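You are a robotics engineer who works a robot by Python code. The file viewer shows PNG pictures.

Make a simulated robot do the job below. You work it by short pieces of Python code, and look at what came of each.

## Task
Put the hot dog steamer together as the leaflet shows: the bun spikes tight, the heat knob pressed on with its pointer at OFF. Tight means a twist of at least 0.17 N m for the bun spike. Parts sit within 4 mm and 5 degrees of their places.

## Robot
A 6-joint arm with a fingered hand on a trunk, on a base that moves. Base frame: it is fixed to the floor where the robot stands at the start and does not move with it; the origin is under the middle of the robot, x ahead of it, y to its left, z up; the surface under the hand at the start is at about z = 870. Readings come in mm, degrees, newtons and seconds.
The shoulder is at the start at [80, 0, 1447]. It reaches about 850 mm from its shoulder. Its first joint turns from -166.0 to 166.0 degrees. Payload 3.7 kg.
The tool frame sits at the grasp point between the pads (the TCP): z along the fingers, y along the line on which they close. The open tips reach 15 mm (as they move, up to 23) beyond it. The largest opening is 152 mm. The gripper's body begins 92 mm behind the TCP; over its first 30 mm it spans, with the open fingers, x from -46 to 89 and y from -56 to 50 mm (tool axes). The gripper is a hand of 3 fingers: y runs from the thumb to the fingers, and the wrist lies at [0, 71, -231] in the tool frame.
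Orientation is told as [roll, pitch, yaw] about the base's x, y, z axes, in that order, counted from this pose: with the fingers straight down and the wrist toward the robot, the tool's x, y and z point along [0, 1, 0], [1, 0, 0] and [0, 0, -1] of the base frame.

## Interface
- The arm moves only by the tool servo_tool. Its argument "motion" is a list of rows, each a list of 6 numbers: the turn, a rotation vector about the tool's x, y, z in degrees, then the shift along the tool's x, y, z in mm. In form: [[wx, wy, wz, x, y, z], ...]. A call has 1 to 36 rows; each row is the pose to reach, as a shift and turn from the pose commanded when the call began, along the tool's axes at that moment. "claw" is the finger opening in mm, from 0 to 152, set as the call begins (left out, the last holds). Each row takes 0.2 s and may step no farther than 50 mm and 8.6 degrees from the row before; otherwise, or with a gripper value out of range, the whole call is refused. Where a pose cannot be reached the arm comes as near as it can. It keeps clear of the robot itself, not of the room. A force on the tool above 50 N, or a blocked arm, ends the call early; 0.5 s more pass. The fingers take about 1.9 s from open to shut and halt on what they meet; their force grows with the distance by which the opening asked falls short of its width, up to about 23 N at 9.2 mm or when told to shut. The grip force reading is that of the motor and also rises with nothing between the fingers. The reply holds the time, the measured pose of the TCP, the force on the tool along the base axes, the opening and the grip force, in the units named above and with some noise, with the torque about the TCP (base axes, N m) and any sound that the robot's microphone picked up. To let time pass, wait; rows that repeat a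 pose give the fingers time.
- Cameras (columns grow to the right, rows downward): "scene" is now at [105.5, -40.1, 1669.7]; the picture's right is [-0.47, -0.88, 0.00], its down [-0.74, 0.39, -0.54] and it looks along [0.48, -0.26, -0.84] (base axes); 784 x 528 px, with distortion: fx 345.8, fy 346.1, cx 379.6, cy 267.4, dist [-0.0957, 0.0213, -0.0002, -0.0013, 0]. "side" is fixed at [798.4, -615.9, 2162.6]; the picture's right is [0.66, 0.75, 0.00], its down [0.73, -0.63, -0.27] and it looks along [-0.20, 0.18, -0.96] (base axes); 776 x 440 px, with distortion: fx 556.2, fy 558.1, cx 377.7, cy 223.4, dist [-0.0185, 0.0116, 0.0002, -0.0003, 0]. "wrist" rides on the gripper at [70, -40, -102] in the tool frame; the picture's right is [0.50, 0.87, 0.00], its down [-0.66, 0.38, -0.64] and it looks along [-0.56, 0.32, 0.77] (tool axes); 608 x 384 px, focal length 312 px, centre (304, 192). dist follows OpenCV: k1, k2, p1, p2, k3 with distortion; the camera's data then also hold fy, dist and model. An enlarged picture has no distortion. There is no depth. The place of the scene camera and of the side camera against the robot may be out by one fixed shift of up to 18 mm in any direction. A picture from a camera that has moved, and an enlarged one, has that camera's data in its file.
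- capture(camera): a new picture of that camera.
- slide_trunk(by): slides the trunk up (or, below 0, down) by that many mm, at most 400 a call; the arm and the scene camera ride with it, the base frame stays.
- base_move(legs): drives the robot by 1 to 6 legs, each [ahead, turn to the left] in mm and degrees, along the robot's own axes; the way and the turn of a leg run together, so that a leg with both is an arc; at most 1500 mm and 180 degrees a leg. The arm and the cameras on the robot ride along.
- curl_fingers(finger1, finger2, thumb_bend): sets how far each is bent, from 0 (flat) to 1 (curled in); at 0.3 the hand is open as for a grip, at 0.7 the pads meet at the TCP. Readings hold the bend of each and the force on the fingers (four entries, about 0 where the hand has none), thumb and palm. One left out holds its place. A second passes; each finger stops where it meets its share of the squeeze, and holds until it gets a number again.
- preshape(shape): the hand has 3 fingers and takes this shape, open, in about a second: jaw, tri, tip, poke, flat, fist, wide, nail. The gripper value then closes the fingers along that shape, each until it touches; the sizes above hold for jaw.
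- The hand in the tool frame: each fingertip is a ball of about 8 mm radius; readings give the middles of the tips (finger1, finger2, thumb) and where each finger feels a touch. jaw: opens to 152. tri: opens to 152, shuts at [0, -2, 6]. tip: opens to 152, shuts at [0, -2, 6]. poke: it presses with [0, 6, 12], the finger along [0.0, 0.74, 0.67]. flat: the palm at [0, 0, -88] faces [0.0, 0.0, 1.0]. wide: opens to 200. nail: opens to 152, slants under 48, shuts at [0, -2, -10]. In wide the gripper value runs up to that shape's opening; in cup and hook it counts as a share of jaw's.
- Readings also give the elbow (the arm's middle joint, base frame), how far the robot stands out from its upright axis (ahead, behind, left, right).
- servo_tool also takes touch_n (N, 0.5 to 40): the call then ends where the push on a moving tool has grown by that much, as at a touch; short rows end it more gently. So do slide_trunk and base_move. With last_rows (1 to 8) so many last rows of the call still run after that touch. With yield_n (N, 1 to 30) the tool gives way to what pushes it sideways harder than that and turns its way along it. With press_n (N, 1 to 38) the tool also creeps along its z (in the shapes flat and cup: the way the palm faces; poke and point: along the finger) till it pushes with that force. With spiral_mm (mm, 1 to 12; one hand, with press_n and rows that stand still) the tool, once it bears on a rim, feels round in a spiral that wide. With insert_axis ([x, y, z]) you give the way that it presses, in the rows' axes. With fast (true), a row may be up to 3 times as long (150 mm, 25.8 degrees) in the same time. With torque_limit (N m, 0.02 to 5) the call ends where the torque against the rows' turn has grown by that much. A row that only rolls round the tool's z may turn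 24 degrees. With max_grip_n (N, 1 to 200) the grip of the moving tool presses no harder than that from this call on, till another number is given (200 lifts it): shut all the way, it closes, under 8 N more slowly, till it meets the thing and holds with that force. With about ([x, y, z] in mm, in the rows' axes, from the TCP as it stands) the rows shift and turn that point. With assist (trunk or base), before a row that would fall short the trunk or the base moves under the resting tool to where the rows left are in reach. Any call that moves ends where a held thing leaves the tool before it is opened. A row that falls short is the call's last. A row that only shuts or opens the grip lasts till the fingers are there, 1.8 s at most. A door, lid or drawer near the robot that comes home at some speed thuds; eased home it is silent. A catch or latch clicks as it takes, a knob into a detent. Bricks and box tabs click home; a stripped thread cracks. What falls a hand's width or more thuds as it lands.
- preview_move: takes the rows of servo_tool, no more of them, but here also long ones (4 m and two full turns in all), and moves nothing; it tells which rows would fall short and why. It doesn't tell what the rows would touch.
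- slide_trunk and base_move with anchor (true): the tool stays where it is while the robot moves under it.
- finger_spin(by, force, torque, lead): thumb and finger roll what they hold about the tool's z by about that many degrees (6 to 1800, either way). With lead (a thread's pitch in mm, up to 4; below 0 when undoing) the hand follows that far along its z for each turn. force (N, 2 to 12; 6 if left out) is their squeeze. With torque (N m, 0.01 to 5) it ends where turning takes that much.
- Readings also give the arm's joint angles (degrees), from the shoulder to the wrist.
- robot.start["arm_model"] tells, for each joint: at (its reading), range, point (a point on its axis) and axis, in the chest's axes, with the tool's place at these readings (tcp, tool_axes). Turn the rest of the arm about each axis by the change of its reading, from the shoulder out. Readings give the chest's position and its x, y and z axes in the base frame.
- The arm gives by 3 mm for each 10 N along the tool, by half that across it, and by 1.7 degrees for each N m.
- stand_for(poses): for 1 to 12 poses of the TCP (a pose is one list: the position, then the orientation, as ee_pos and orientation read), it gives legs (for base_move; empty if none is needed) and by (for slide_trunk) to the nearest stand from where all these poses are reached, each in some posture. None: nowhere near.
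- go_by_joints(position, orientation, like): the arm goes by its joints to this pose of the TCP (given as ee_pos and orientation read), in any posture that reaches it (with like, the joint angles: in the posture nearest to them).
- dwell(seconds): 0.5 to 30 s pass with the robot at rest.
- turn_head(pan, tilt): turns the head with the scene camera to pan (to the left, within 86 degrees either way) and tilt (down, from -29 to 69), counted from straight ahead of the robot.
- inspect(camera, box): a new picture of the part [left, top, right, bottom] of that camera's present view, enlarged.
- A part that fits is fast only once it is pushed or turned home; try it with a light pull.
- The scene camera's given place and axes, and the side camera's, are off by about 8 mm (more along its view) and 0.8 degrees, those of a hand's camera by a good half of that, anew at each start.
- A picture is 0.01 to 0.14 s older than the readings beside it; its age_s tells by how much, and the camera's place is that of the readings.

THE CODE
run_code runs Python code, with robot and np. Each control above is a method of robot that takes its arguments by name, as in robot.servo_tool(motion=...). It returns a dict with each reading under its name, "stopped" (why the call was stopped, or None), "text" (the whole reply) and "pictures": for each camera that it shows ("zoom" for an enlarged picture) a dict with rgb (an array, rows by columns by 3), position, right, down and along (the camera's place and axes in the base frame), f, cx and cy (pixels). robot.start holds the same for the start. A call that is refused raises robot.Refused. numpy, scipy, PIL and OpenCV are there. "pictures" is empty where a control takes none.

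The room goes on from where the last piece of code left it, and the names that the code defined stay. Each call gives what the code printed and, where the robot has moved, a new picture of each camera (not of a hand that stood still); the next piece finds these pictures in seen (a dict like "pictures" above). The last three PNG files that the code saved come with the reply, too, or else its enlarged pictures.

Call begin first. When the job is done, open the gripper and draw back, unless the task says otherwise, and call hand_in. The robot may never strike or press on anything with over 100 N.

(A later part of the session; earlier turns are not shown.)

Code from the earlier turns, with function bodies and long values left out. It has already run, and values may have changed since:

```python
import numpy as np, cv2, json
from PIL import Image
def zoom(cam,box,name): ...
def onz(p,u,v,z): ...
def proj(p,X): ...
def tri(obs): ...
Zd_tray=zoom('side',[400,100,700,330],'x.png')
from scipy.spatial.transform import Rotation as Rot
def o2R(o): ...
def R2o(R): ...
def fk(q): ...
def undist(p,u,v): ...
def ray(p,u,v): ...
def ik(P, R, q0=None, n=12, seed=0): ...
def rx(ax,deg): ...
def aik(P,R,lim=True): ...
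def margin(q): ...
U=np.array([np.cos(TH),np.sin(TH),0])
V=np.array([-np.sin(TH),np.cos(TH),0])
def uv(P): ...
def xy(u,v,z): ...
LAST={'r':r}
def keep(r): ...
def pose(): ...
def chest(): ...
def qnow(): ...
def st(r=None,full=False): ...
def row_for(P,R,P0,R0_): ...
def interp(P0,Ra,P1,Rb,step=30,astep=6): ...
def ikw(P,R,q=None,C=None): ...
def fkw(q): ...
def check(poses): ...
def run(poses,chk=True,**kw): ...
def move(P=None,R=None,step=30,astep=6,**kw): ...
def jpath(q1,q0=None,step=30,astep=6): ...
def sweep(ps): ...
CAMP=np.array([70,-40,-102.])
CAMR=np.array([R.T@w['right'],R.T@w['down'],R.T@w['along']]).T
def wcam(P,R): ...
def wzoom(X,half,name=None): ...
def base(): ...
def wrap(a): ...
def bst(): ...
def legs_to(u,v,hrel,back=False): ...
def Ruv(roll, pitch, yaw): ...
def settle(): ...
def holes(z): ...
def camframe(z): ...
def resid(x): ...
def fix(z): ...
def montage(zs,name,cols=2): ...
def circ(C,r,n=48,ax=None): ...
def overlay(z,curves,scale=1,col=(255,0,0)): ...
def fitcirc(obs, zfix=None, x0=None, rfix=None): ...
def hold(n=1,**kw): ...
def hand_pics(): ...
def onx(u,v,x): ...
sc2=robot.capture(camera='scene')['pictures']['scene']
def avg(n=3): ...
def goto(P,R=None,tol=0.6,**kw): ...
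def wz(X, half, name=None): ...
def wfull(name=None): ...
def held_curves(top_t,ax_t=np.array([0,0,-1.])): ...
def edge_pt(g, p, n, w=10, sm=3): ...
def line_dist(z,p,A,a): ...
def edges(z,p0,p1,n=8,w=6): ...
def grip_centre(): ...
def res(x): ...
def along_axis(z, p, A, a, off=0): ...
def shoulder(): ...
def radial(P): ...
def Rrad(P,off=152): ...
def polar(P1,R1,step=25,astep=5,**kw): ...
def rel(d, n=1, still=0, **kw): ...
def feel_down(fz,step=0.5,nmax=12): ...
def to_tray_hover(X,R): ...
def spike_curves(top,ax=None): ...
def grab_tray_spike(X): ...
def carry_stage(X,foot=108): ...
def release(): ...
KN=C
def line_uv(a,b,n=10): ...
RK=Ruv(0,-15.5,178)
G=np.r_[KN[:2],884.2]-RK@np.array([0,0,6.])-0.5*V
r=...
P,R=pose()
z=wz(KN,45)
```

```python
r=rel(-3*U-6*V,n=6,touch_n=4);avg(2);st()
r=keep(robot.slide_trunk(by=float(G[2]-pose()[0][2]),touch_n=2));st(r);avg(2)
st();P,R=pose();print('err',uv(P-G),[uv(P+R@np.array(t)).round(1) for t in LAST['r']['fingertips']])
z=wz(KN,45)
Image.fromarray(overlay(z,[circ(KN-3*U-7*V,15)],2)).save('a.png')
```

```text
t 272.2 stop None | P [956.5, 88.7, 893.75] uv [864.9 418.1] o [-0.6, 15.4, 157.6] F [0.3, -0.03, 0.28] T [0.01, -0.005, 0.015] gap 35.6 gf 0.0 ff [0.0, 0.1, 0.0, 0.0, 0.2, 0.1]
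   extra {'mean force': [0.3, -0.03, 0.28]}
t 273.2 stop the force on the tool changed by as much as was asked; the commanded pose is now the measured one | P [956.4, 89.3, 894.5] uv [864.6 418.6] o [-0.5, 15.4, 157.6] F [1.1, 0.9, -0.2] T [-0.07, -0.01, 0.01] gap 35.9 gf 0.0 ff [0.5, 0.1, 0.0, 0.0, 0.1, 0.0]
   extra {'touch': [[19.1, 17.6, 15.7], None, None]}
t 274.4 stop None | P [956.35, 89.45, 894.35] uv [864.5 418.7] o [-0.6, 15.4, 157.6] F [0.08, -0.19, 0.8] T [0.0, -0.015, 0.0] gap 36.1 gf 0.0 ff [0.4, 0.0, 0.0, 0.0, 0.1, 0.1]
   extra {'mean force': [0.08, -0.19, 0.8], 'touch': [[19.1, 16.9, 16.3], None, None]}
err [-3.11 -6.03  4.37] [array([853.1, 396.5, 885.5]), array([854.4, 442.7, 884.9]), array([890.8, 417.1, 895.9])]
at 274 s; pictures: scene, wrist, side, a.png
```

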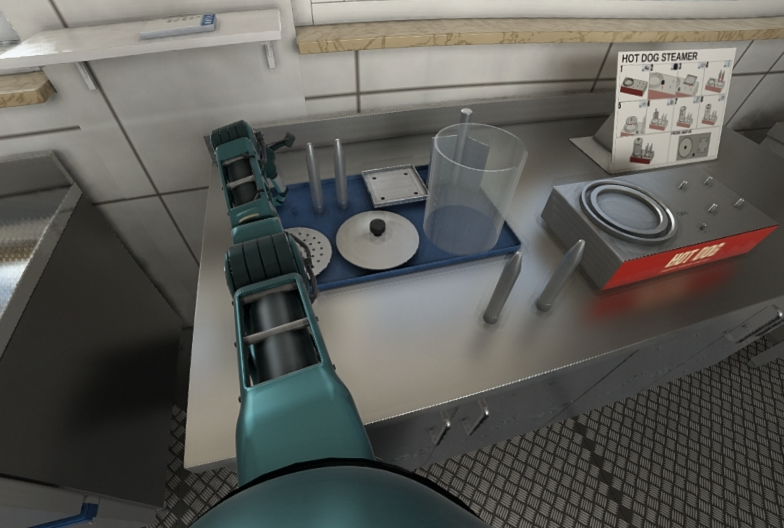

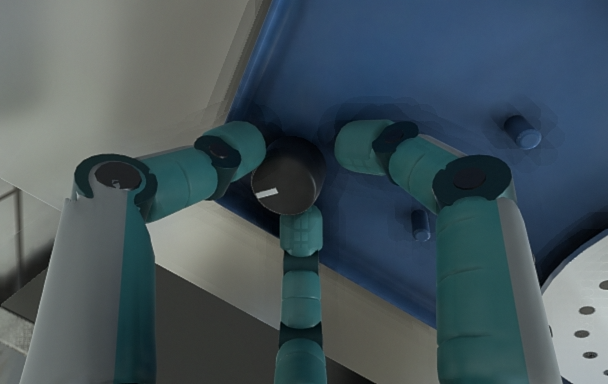

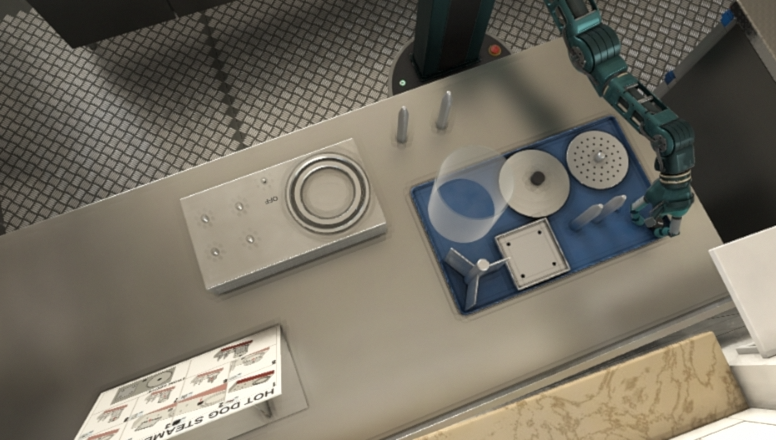

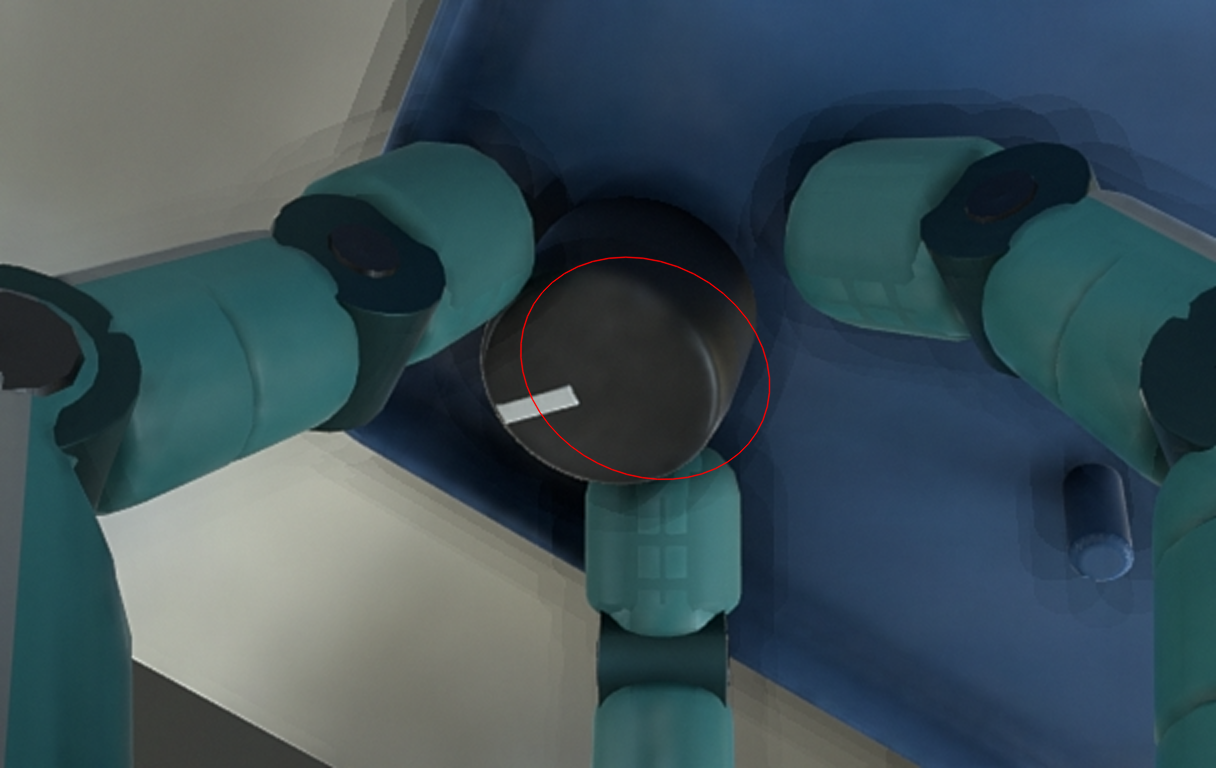

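```python
ZC=870.;ZT=873.8
rel(1.5*U+2*V+np.array([0,0,0.5]),n=2)
r=hold(6,claw=0,max_grip_n=5);avg(2);st()
P,R=pose()
print([None if t is None else uv(P+R@np.array(t)).round(1) for t in LAST['r'].get('touch',[])])
za_=wz(KN,45)
r=keep(robot.slide_trunk(by=4,touch_n=5));avg(2);st()
P,R=pose();print([None if t is None else uv(P+R@np.array(t)).round(1) for t in LAST['r'].get('touch',[])])
zb_=wz(KN+[0,0,4],45)
montage([za_,zb_],'a.png')
```

```text
t 277.7 stop None | P [958.3, 89.1, 895.2] uv [866.4 419.1] o [-0.6, 15.4, 157.6] F [0.18, 0.17, 0.04] T [0.03, 0.0, 0.015] gap 29.3 gf 3.4 ff [2.4, 3.3, 0.0, 0.0, 3.0, 0.0]
   extra {'mean force': [0.18, 0.17, 0.04], 'touch': [[7.8, 4.8, 6.0], [-16.4, 8.0, 6.4], [-1.2, -18.5, 5.5]]}
[array([863.1, 411.4, 888.1]), array([860.9, 435.7, 887.1]), array([885.7, 419.7, 894.8])]
t 279.8 stop None | P [960.15, 88.8, 898.0] uv [868.2 419.4] o [-0.6, 15.4, 157.6] F [-0.24, -0.08, -0.19] T [0.005, 0.005, -0.01] gap 29.3 gf 4.2 ff [2.3, 3.2, 0.0, 0.0, 2.9, 0.1]
   extra {'mean force': [-0.24, -0.08, -0.19], 'touch': [[7.7, 5.1, 6.0], [-17.3, 8.3, 5.6], [-0.8, -17.9, 5.6]]}
[array([864.7, 411.9, 890.8]), array([862.3, 437. , 890.6]), array([887. , 419.7, 897.4])]
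at 280 s; pictures: scene, wrist, side, a.png
```

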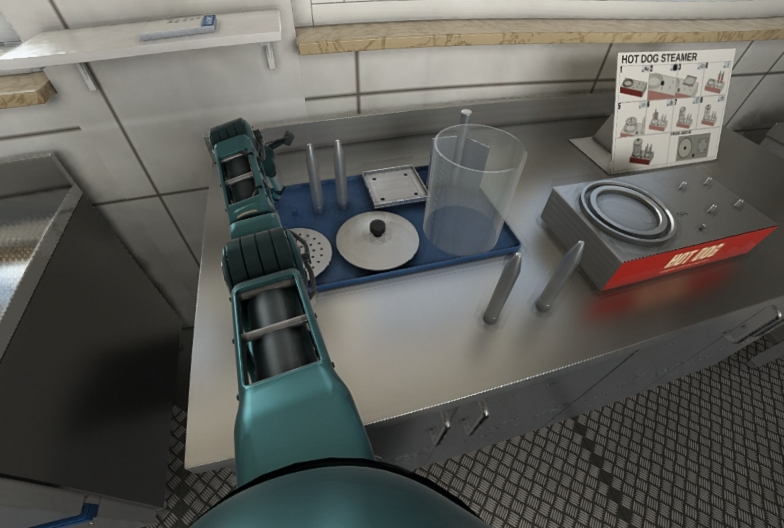

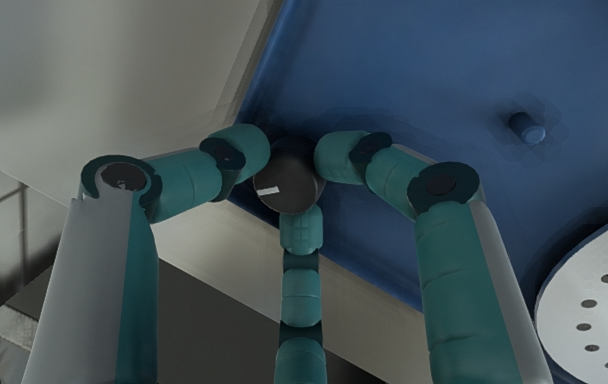

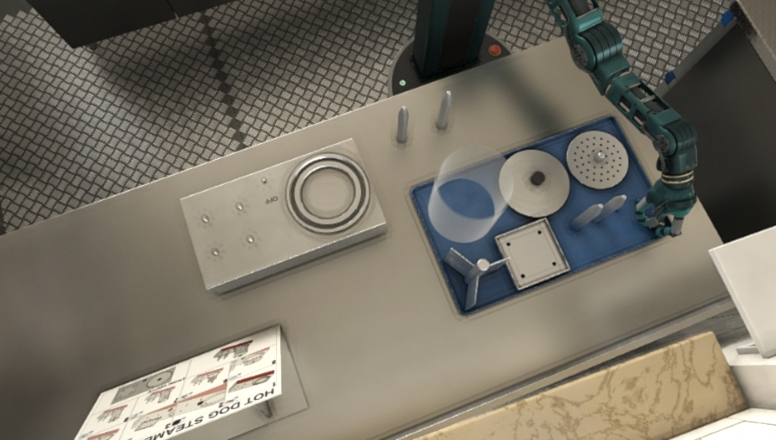

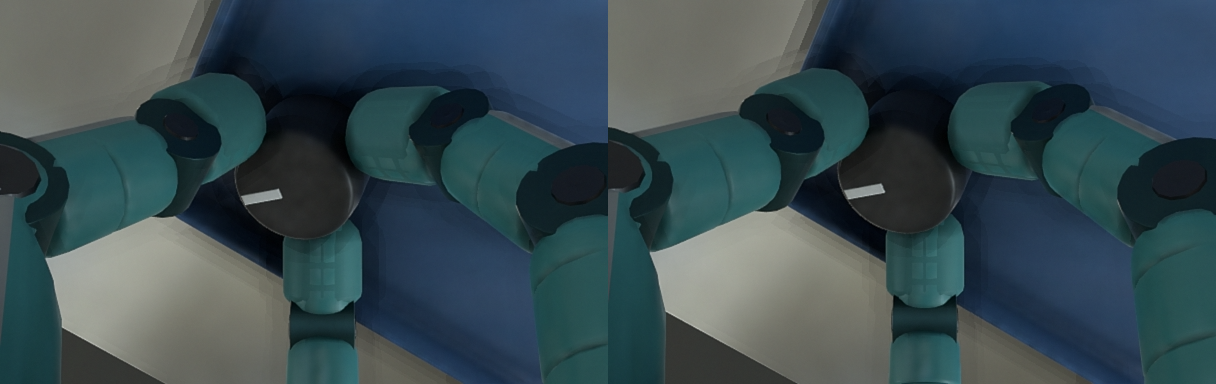

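```python
hold(3,claw=0,max_grip_n=7)
P,R=pose();KH=R.T@(np.r_[xy(871.5,422.5,0)[:2],ZT+3.3]-P);print('knob foot in tool',KH)
r=keep(robot.slide_trunk(by=30,touch_n=5));st(r)
r=keep(robot.slide_trunk(by=170,touch_n=8));st(r)
f0=wfull()
st(move(xy(740,420,1100),RK,step=15))
st(keep(robot.slide_trunk(by=float(1440-chest()[0][2]),anchor=True)))
Rp=Rot.from_euler('z',-45,degrees=True).as_matrix()@RK
T=xy(500,240,ZC)-Rp@KH
print(ikw(T,Rp),ikw(T+[0,0,60],Rp),ikw(T,Ruv(0,0,135)))
st(polar(T+[0,0,110],Rp,step=18))
st(move(T+[0,0,14],Rp,step=12));avg();st()
f1=wfull();montage([f0,f1],'a.png')
```

```text
knob foot in tool [-2.88  2.43 21.04]
t 282.9 stop None | P [958.5, 90.8, 928.5] uv [866.  420.7] o [-0.6, 15.4, 157.6] F [-0.3, 0.4, -0.8] T [-0.01, -0.02, 0.0] gap 28.4 gf 5.0 ff [3.1, 4.9, 0.0, 0.0, 4.6, 0.0]
   extra {'touch': [[7.7, 5.1, 5.7], [-16.3, 8.3, 6.3], [-0.8, -17.8, 5.9]]}
t 294.1 stop None | P [958.9, 90.3, 1098.7] uv [866.6 420.4] o [-0.6, 15.4, 157.6] F [0.2, -0.3, -0.2] T [-0.02, -0.01, -0.01] gap 28.4 gf 4.6 ff [3.1, 4.9, 0.0, 0.0, 4.6, 0.0]
   extra {'touch': [[8.3, 4.6, 5.8], [-15.6, 8.3, 6.1], [-1.0, -17.8, 6.1]]}
t 296.3 stop None | P [840.0, 135.7, 1098.8] uv [739.3 421.3] o [-0.5, 15.6, 157.6] F [0.7, -0.8, -0.8] T [-0.02, 0.04, 0.0] gap 28.0 gf 4.9 ff [2.9, 5.3, 0.0, 0.0, 5.3, 0.0]
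   extra {'touch': [[7.8, 5.4, 5.3], [-15.9, 8.2, 6.3], [-0.5, -18.1, 5.8]], "joints allow a turn about the tool's z of": [90.0, 0.0]}
t 298.1 stop None | P [840.5, 137.0, 1098.1] uv [739.3 422.7] o [-0.5, 15.4, 157.7] F [0.3, 0.0, 0.4] T [0.0, 0.01, -0.02] gap 27.9 gf 5.1 ff [2.9, 5.2, 0.1, 0.1, 5.1, 0.0]
   extra {'touch': [[7.7, 6.0, 6.3], [-15.9, 8.2, 6.1], [-1.2, -16.9, 5.6]]}
[   2.19   -7.09  104.32  -42.77  -59.84 -124.54] [   2.19   -6.    116.38  -38.72  -69.82 -134.01] [  10.35    0.42  102.3   -23.52  -70.1  -142.75]
t 302.5 stop None | P [548.9, 50.1, 1001.0] uv [496.6 239.2] o [-0.9, 15.7, 112.3] F [1.4, -0.8, -0.3] T [0.01, 0.01, 0.0] gap 27.8 gf 4.8 ff [2.6, 4.9, 0.0, 0.1, 4.8, 0.0]
   extra {'touch': [[9.4, 4.9, 6.7], [-15.8, 8.5, 5.9], [-1.5, -17.8, 5.9]], "joints allow a turn about the tool's z of": [60.0, -20.0]}
t 304.8 stop None | P [547.0, 52.0, 903.5] uv [494.1 240.3] o [-0.6, 15.7, 111.9] F [1.2, 1.0, -1.6] T [0.01, -0.03, -0.01] gap 27.8 gf 5.0 ff [2.6, 4.9, 0.0, 0.0, 4.8, 0.1]
   extra {'touch': [[9.5, 4.7, 6.5], [-16.1, 7.8, 5.8], [-1.0, -17.7, 5.8]], "joints allow a turn about the tool's z of": [80.0, -30.0]}
t 306.3 stop None | P [546.53, 50.9, 905.1] uv [494.1 239.1] o [-0.33, 15.17, 112.0] F [-0.12, 0.06, 0.18] T [-0.007, 0.007, -0.013] gap 27.8 gf 4.8 ff [2.6, 4.9, 0.0, 0.1, 4.7, 0.0]
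   extra {'mean force': [-0.12, 0.06, 0.18], 'touch': [[9.1, 5.1, 6.0], [-16.8, 8.3, 6.6], [-1.4, -17.8, 5.8]]}
at 306 s; pictures: scene, wrist, side, a.png
```

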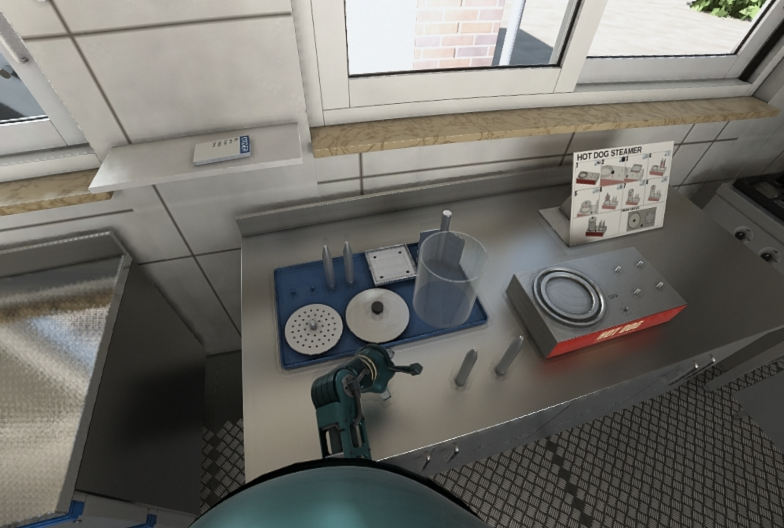

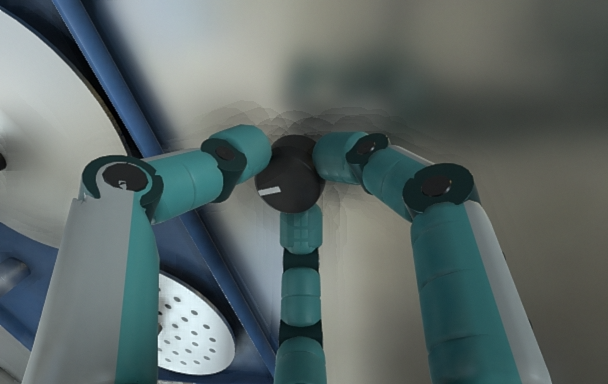

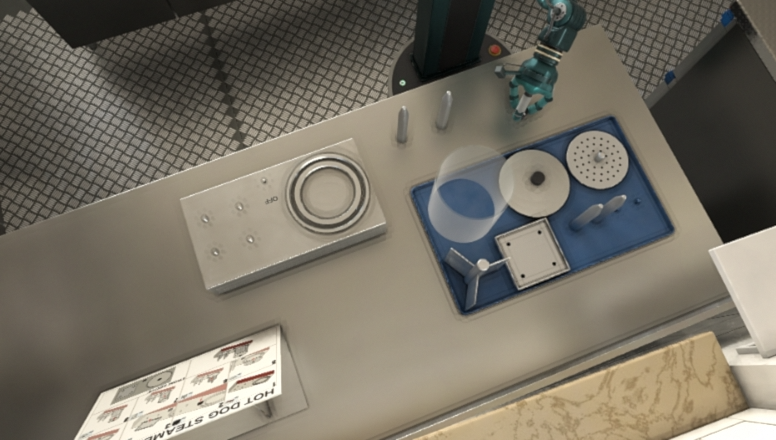

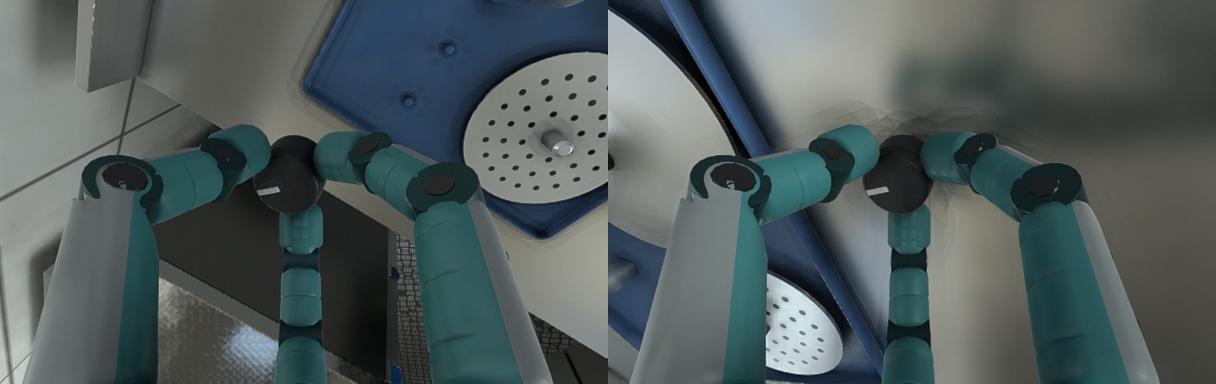

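```python
r=rel([0,0,-17],n=17,touch_n=1.5);avg(2);st();print(r['stopped'])
P,R=pose();K2=P+R@KH;print(uv(K2))
hold(3,claw=36);hold(3,claw=50);avg(1);st()
rel([0,0,40],n=4)
RK2=Ruv(0,0,133)
st(goto(np.r_[K2[:2],ZC+55],RK2))
z=wz(np.r_[K2[:2],ZC+15],30)
Image.fromarray(overlay(z,[circ(np.r_[K2[:2],ZC+20.5],15),circ(np.r_[K2[:2],ZC],15)],2)).save('a.png')
```

```text
t 311.3 stop None | P [547.3, 52.6, 889.8] uv [494.2 240.9] o [-0.4, 15.4, 112.0] F [0.12, 0.04, 0.75] T [-0.005, -0.01, 0.01] gap 28.3 gf 4.9 ff [2.4, 5.3, 0.1, 0.0, 5.2, 0.1]
   extra {'mean force': [0.12, 0.04, 0.75], 'touch': [[8.7, 5.5, 5.3], [-16.6, 8.1, 5.1], [-1.0, -17.3, 4.8]]}
stopped in row 17: the force on the tool changed by as much as was asked; the commanded pose now lies on the row's line, as far along as the tool got
[498.64 240.6  868.89]
t 314.4 stop None | P [547.6, 53.0, 890.8] uv [494.4 241.4] o [-0.5, 15.2, 112.0] F [0.25, -0.24, 2.66] T [0.1, 0.06, 0.03] gap 50.7 gf 0.0 ff [1.6, 2.0, 0.0, 0.0, 0.1, 0.0]
   extra {'mean force': [0.25, -0.24, 2.66], 'touch': [[25.9, 21.0, 15.4], [-28.0, 21.6, 15.7], None]}
t 322.0 stop None | P [551.93, 49.4, 924.43] uv [499.7 239.6] o [-0.5, 0.1, 112.6] F [0.17, 0.08, 0.0] T [-0.027, 0.0, -0.003] gap 50.5 gf 0.1 ff [0.0, 0.0, 0.0, 0.0, 0.0, 0.0]
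   extra {'mean force': [0.17, 0.08, 0.0]}
at 322 s; pictures: scene, wrist, side, a.png
```

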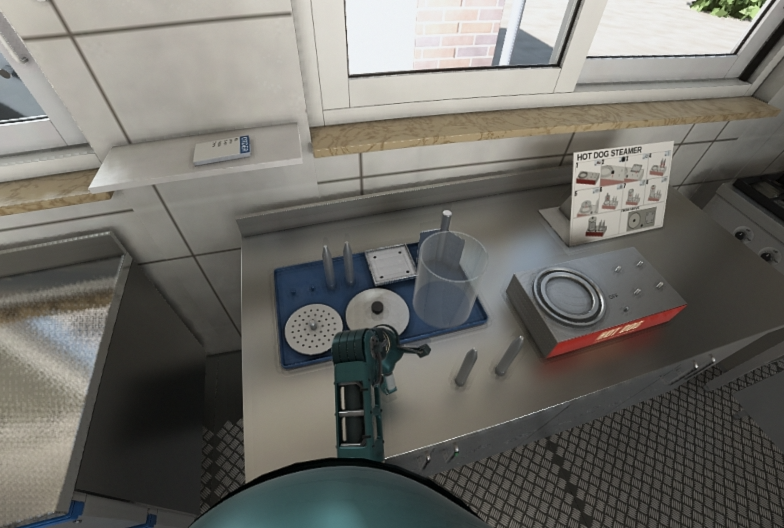

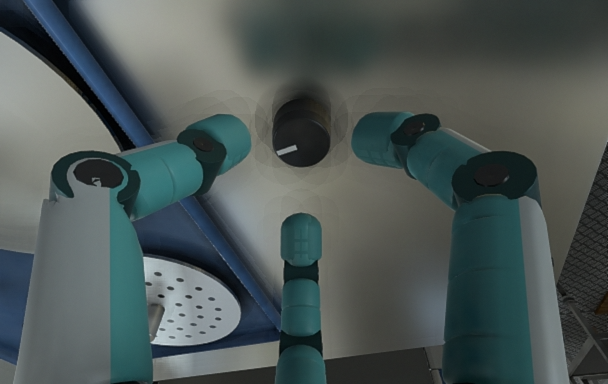

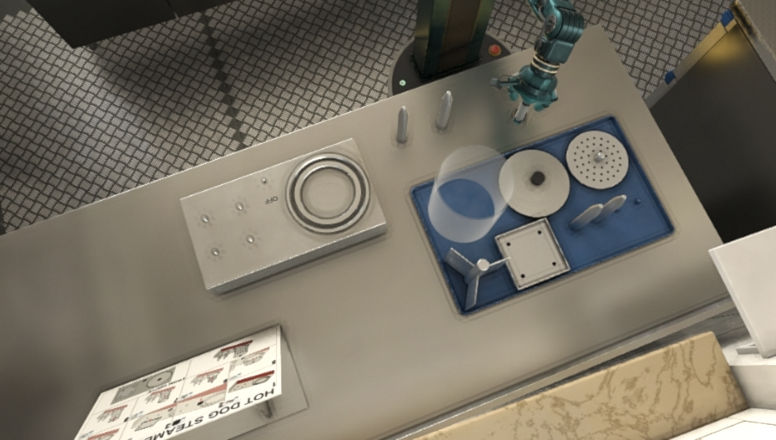

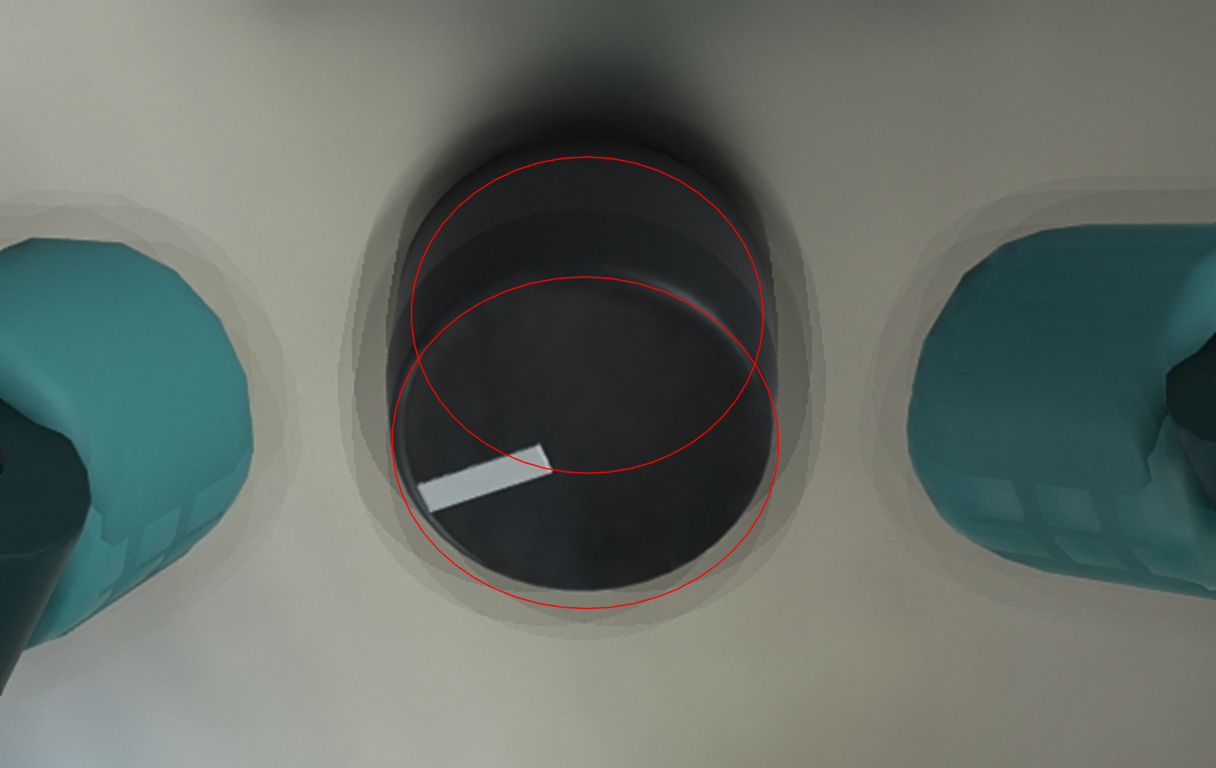

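```python
C,r_,e=fitcirc([(z,[(p[0]/2,p[1]/2) for p in [(402,285),(450,195),(585,141),(720,195),(770,275)]])],zfix=ZC);print(uv(C),r_,e)
for zz in (888,889,890,891):
    C2,r2,e=fitcirc([(z,[(p[0]/2,p[1]/2) for p in [(392,440),(440,535),(585,591),(720,545),(772,440)]])],zfix=zz);print(zz,uv(C2),r2,e)
d=uv(onz(z,424/2,499/2,890)-onz(z,546/2,458/2,890));print('pointer',np.degrees(np.arctan2(d[1],d[0])))
K2=C
hold(3,claw=42)
st(goto(np.r_[K2[:2],ZC+42],RK2))
r=keep(robot.slide_trunk(by=float(888.7-pose()[0][2]),touch_n=2));avg(2);st();print(r['stopped'])
hold(4,claw=0,max_grip_n=5);hold(8,claw=0,max_grip_n=16);avg();st()
KP0=pose()
za_=wz(K2+[0,0,12],30)
keep(robot.slide_trunk(by=25,touch_n=5));avg();st()
zb_=wz(K2+[0,0,37],30)
montage([za_,zb_],'a.png')
```

```text
[498.6  240.23 870.  ] 15.887176811913978 0.12365661380478166
888 [498.9  240.66 888.  ] 14.985252531941875 0.16864984669019378
889 [498.71 240.07 889.  ] 14.877294419881173 0.16743337619495868
890 [498.52 239.49 890.  ] 14.769348131584776 0.16621995743991924
891 [498.33 238.9  891.  ] 14.661394515966956 0.1650046847141411
pointer 4.5445914471076
t 329.1 stop None | P [551.1, 49.57, 912.3] uv [498.8 239.4] o [-0.1, -0.3, 112.1] F [0.02, 0.28, -0.2] T [0.003, 0.03, 0.02] gap 40.0 gf 0.0 ff [0.0, 0.0, 0.1, 0.0, 0.0, 0.1]
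   extra {'mean force': [0.02, 0.28, -0.2]}
t 332.1 stop None | P [551.5, 49.1, 886.9] uv [499.4 239.1] o [-0.1, -0.3, 112.1] F [-0.1, 0.24, -0.12] T [0.015, 0.015, 0.025] gap 40.0 gf 0.0 ff [0.1, 0.0, 0.1, 0.0, 0.1, 0.1]
   extra {'mean force': [-0.1, 0.24, -0.12]}
None
t 336.9 stop None | P [551.5, 49.1, 886.8] uv [499.4 239.1] o [-0.1, -0.3, 112.1] F [0.18, 0.1, -0.01] T [-0.013, 0.02, -0.027] gap 26.9 gf 16.1 ff [13.7, 13.9, 0.0, 0.0, 14.3, 0.0]
   extra {'mean force': [0.18, 0.1, -0.01], 'touch': [[13.0, 7.9, 4.0], [-14.1, 8.4, 3.6], [-1.0, -14.7, 3.7]]}
t 340.8 stop None | P [552.0, 49.7, 912.6] uv [499.6 239.9] o [-0.1, -0.3, 112.1] F [0.06, 0.12, 0.06] T [-0.01, 0.02, -0.003] gap 26.9 gf 15.9 ff [14.4, 14.3, 0.0, 0.0, 14.3, 0.0]
   extra {'mean force': [0.06, 0.12, 0.06], 'touch': [[12.7, 7.6, 4.6], [-14.3, 7.9, 3.6], [-1.7, -15.2, 3.9]]}
at 341 s; pictures: scene, wrist, side, a.png
```

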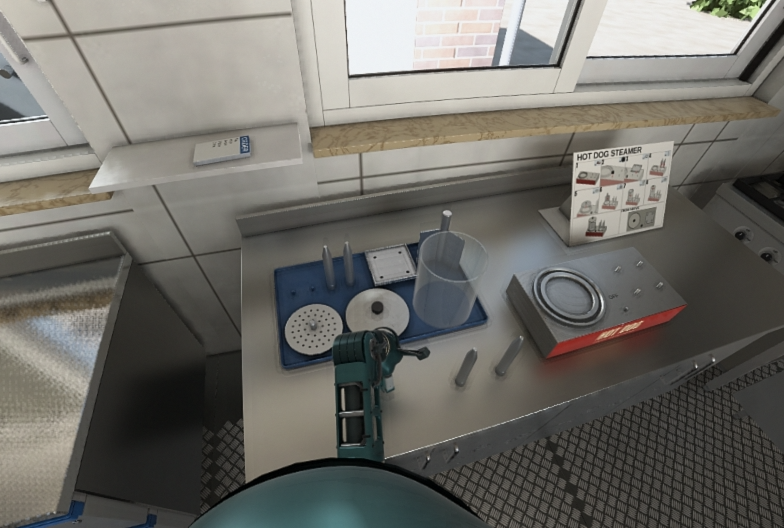

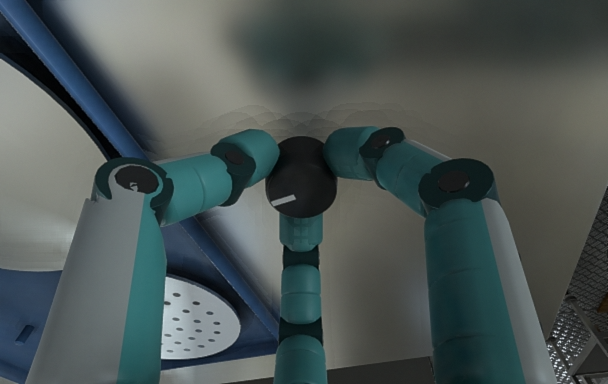

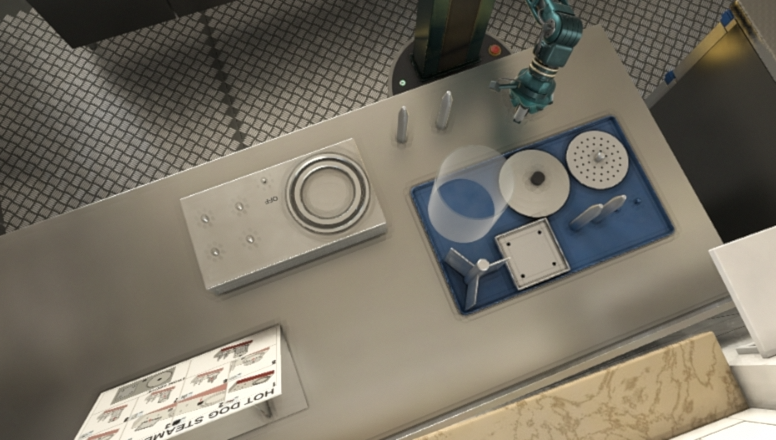

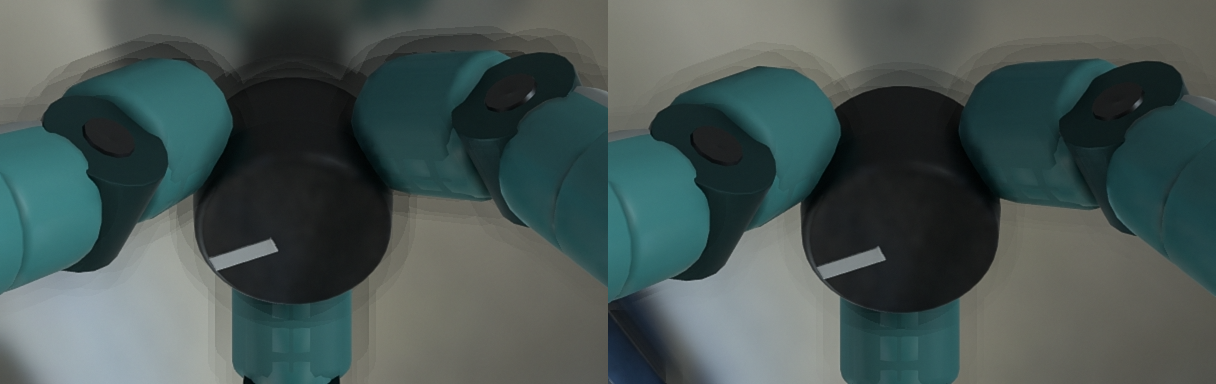

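```python
def totool(z):
    P,R=z['P'],z['R'];t=dict(z);t['position']=R.T@(z['position']-P)
    for k in ('right','down','along'): t[k]=R.T@z[k]
    return t
zt_=totool(zb_)
Ck,r_,e=fitcirc([(zt_,[(803-608,235),(830-608,288),(902-608,312),(970-608,285),(997-608,235)])],zfix=-2.5);print(Ck,r_,e)
Cb,r_,e=fitcirc([(zt_,[(845-608,107),(900-608,86),(955-608,105)])],zfix=16.8,rfix=15.9);print(Cb,r_,e)
PT=onz(zt_,820-608,273,-3.2)-onz(zt_,882-608,253,-3.2);PT/=np.linalg.norm(PT);print(PT,grip_centre())
st(keep(robot.slide_trunk(by=float(1475-chest()[0][2]),touch_n=8)))
T=xy(540,260,1080);st(move(T,Rrad(T,145),step=20))
T=xy(670,330,1165);st(move(T,Rrad(T),step=20))
print('glass top',uv(tri([(sc2,284,197),(Zd_tray,217,214)])[0]))
L=legs_to(-10,-260,0);print(L)
st(keep(robot.base_move(legs=L)));bst()
```

```text
[-0.04  1.24 -2.5 ] 14.761400660803996 0.35970214254846233
[-0.17  1.72 16.8 ] 15.9 0.55006797869863
[-0.8 -0.6 -0. ] (array([-1.56,  0.19,  4.87]), np.float64(20.47136668562883))
t 343.9 stop None | P [552.7, 48.6, 948.2] uv [500.7 239.1] o [-0.1, -0.3, 112.1] F [-0.6, -0.2, -0.4] T [0.03, 0.01, 0.01] gap 26.8 gf 15.6 ff [14.0, 14.5, 0.0, 0.0, 14.2, 0.0]
   extra {'touch': [[12.4, 7.3, 3.5], [-13.6, 7.9, 4.1], [-0.6, -15.4, 3.5]]}
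t 345.8 stop None | P [595.7, 55.1, 1080.1] uv [538.7 260.2] o [-0.5, 0.3, 113.1] F [0.4, 0.0, -0.9] T [-0.03, 0.02, -0.03] gap 27.0 gf 15.5 ff [14.5, 14.9, 0.0, 0.0, 14.3, 0.1]
   extra {'touch': [[12.7, 8.0, 3.7], [-14.3, 7.7, 3.7], [-0.8, -15.4, 3.7]], "joints allow a turn about the tool's z of": [30.0, -20.0]}
t 348.2 stop None | P [741.8, 75.5, 1164.2] uv [668.4 330.5] o [0.3, -0.1, 130.4] F [-0.4, 0.4, 0.4] T [-0.03, -0.01, -0.02] gap 27.2 gf 15.8 ff [14.7, 16.0, 0.0, 0.1, 14.8, 0.0]
   extra {'touch': [[13.1, 8.3, 4.3], [-14.0, 7.8, 4.5], [-1.1, -15.3, 3.3]], "joints allow a turn about the tool's z of": [50.0, -10.0]}
glass top [ 705.53   -6.96 1027.31]
[[0.0, -98.66546394941095], [603.2357478775544, 0.0], [0.0, 97.60963028749586]]
t 360.6 stop None | P [469.9, -441.0, 1163.6] uv [ 594.6 -248.5] o [0.1, -0.2, 132.2] F [-0.6, 0.1, -0.6] T [-0.01, 0.01, -0.02] gap 26.8 gf 16.4 ff [12.5, 16.2, 0.0, 0.0, 14.4, 0.0]
   extra {'touch': [[11.4, 7.8, 3.3], [-14.1, 7.7, 4.4], [-1.0, -15.9, 4.0]]}
base uv [  -6.2 -256.7] head rel 2.5 chest z 1475.0 q [  -2.2   40.1   94.3  -20.2  -98.5 -157.6]
at 361 s; pictures: scene, wrist, side
```

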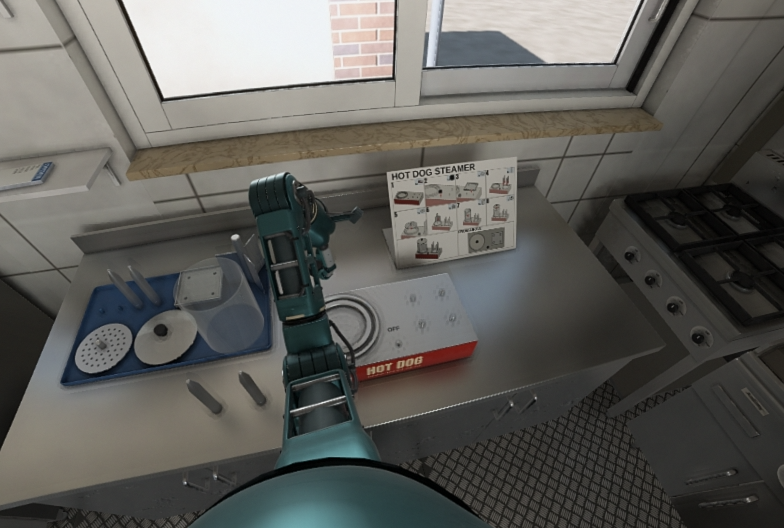

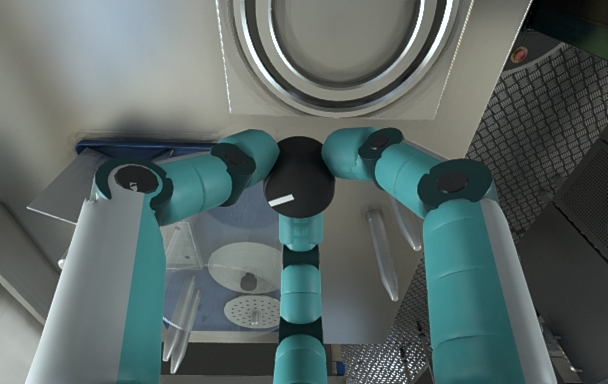

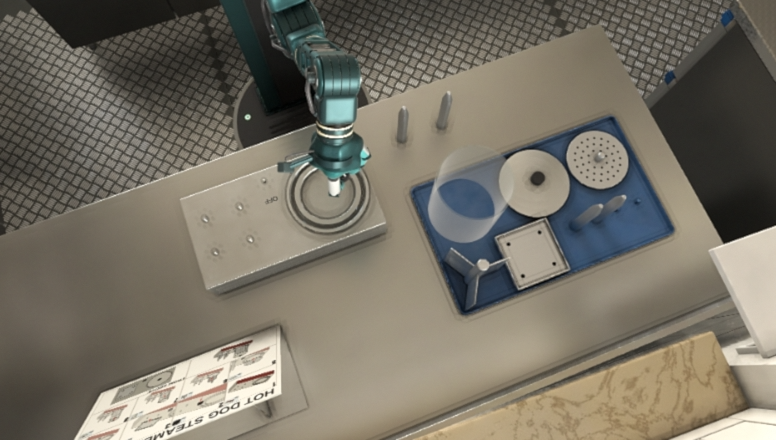

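```python
SHF=xy(477,-392,980)
VW=[]
for (u,v,zz,ro,pi,ya) in [(490,-385,1075,0,0,135),(470,-420,1050,-10,-15,125),(520,-370,1050,12,0,150)]:
    T=xy(u,v,zz);R=Ruv(ro,pi,ya)
    move(T,R,step=20);avg()
    VW.append((wfull(),wz(SHF,22)))
st()
montage([x for p in VW for x in p],'a.png')
```

```text
t 370.9 stop None | P [357.47, -526.63, 1052.3] uv [ 519.3 -368.1] o [-11.0, -6.0, 129.8] F [0.14, 0.08, -0.08] T [0.017, 0.0, -0.017] gap 26.8 gf 15.8 ff [12.3, 16.6, 0.0, 0.0, 14.4, 0.0]
   extra {'mean force': [0.14, 0.08, -0.08], 'touch': [[12.0, 7.5, 3.5], [-12.9, 7.7, 3.6], [-1.0, -16.6, 4.2]]}
at 371 s; pictures: scene, wrist, side, a.png
```

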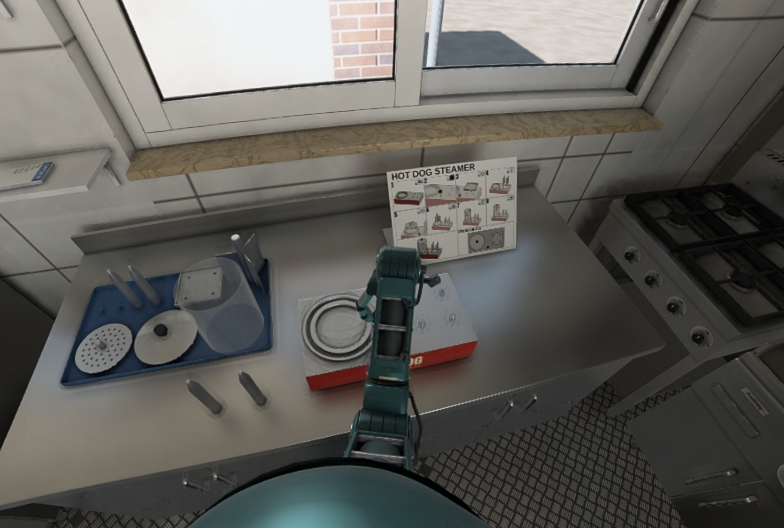

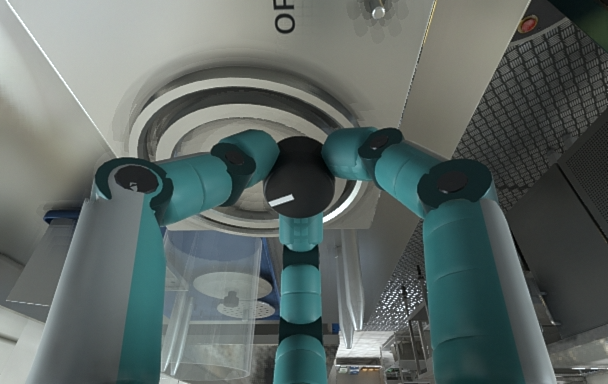

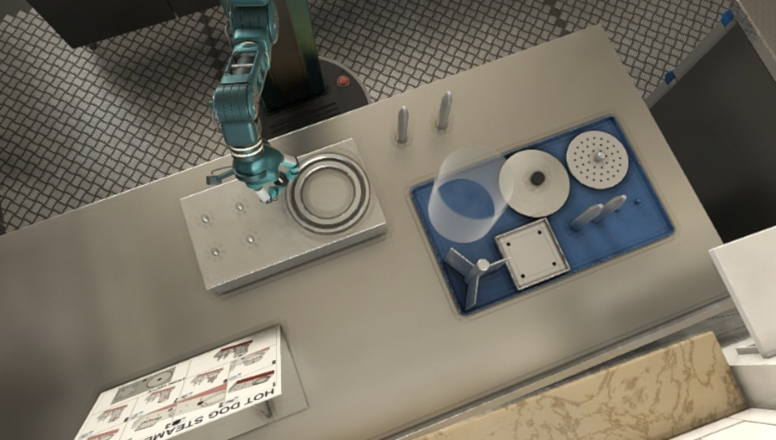

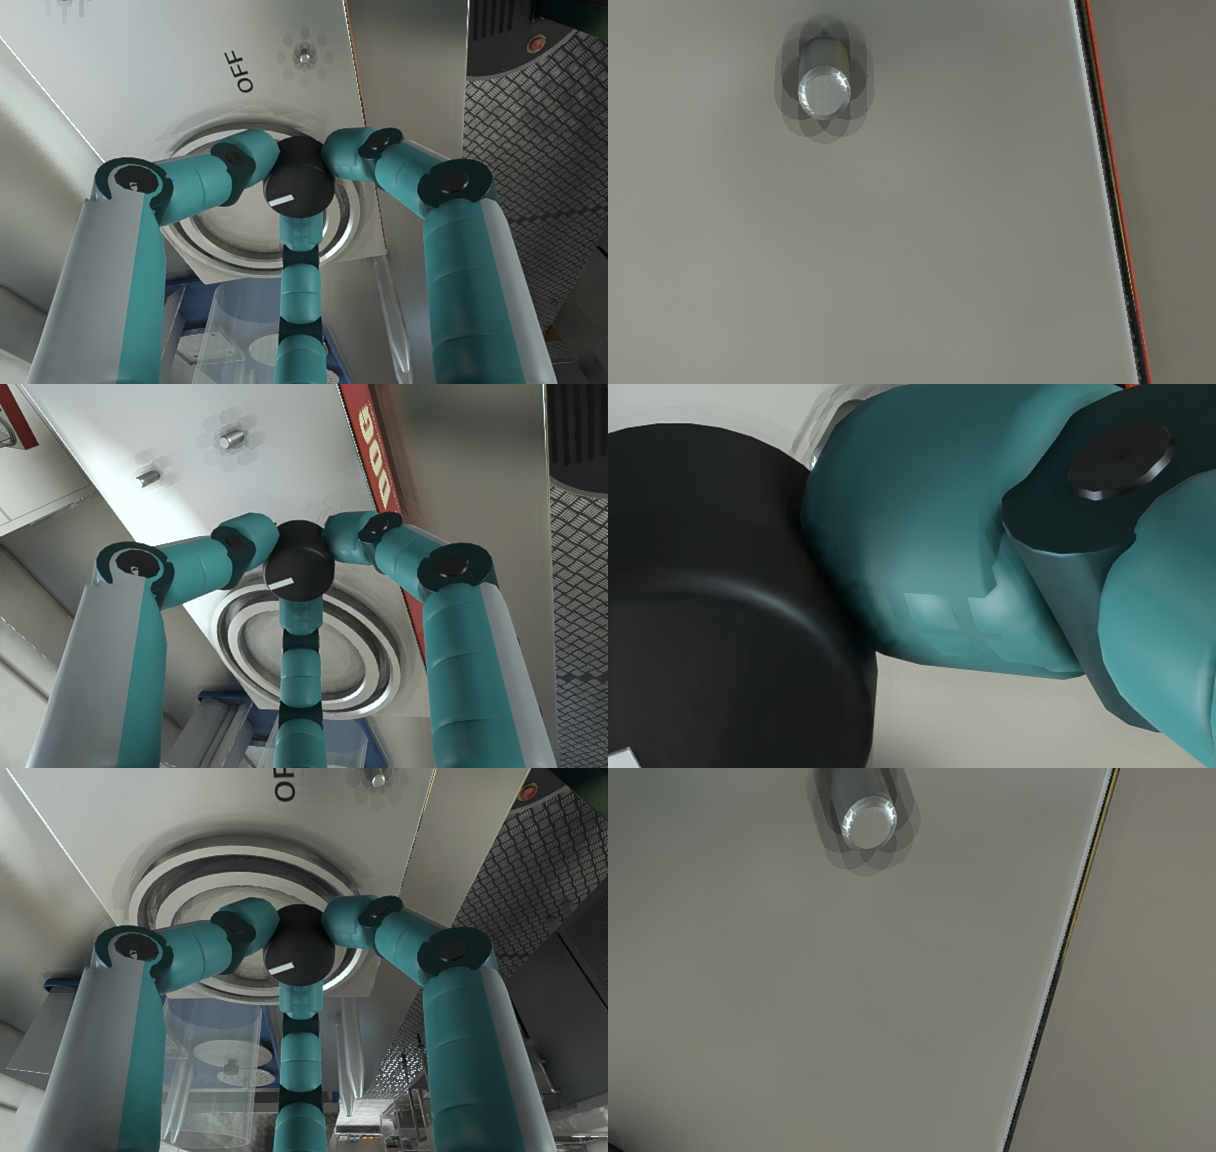

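```python
X,e=tri([(VW[0][1],825-608,91),(VW[2][1],869-608,822-768)]);print(uv(X),e);SHF=X
def view_pose(X,R,dist,px):
    d=R@CAMR@np.array([(px[0]-304)/312,(px[1]-192)/312,1]);d/=np.linalg.norm(d)
    return X-d*dist-R@CAMP
VW2=[]
for (ro,pi,ya,dist,px) in [(0,0,130,190,(304,80)),(-8,-25,100,200,(304,80)),(20,-5,150,200,(304,90)),(-12,0,150,190,(304,60))]:
    R=Ruv(ro,pi,ya);T=view_pose(SHF,R,dist,px);print(uv(T).round(),ikw(T,R))
    assert min((T+R@h)[2] for h in [np.array([0,0,20]),np.array([59,34,-30]),np.array([-59,34,-30]),np.array([0,-68,-30])])>1000
    if ikw(T,R) is None: continue
    run(jpath(ikw(T,R),step=20));avg()
    VW2.append((wfull(),wz(SHF,22)))
montage([x for p in VW2 for x in p],'a.png')
```

```text
[ 481.34 -406.87  976.71] [0.2, 0.2]
[ 487. -393. 1053.] [  15.67   18.76  106.    -22.67  -90.8  -150.52]
[ 453. -389. 1056.] [  10.61    0.2   123.17  -40.96  -82.43 -111.21]
[ 475. -430. 1057.] [  37.04   20.13  102.92   17.76  -88.27 -171.5 ]
[ 482. -366. 1049.] [   7.52   13.16  110.76  -25.21  -83.46 -165.37]
at 385 s; pictures: scene, wrist, side, a.png
```

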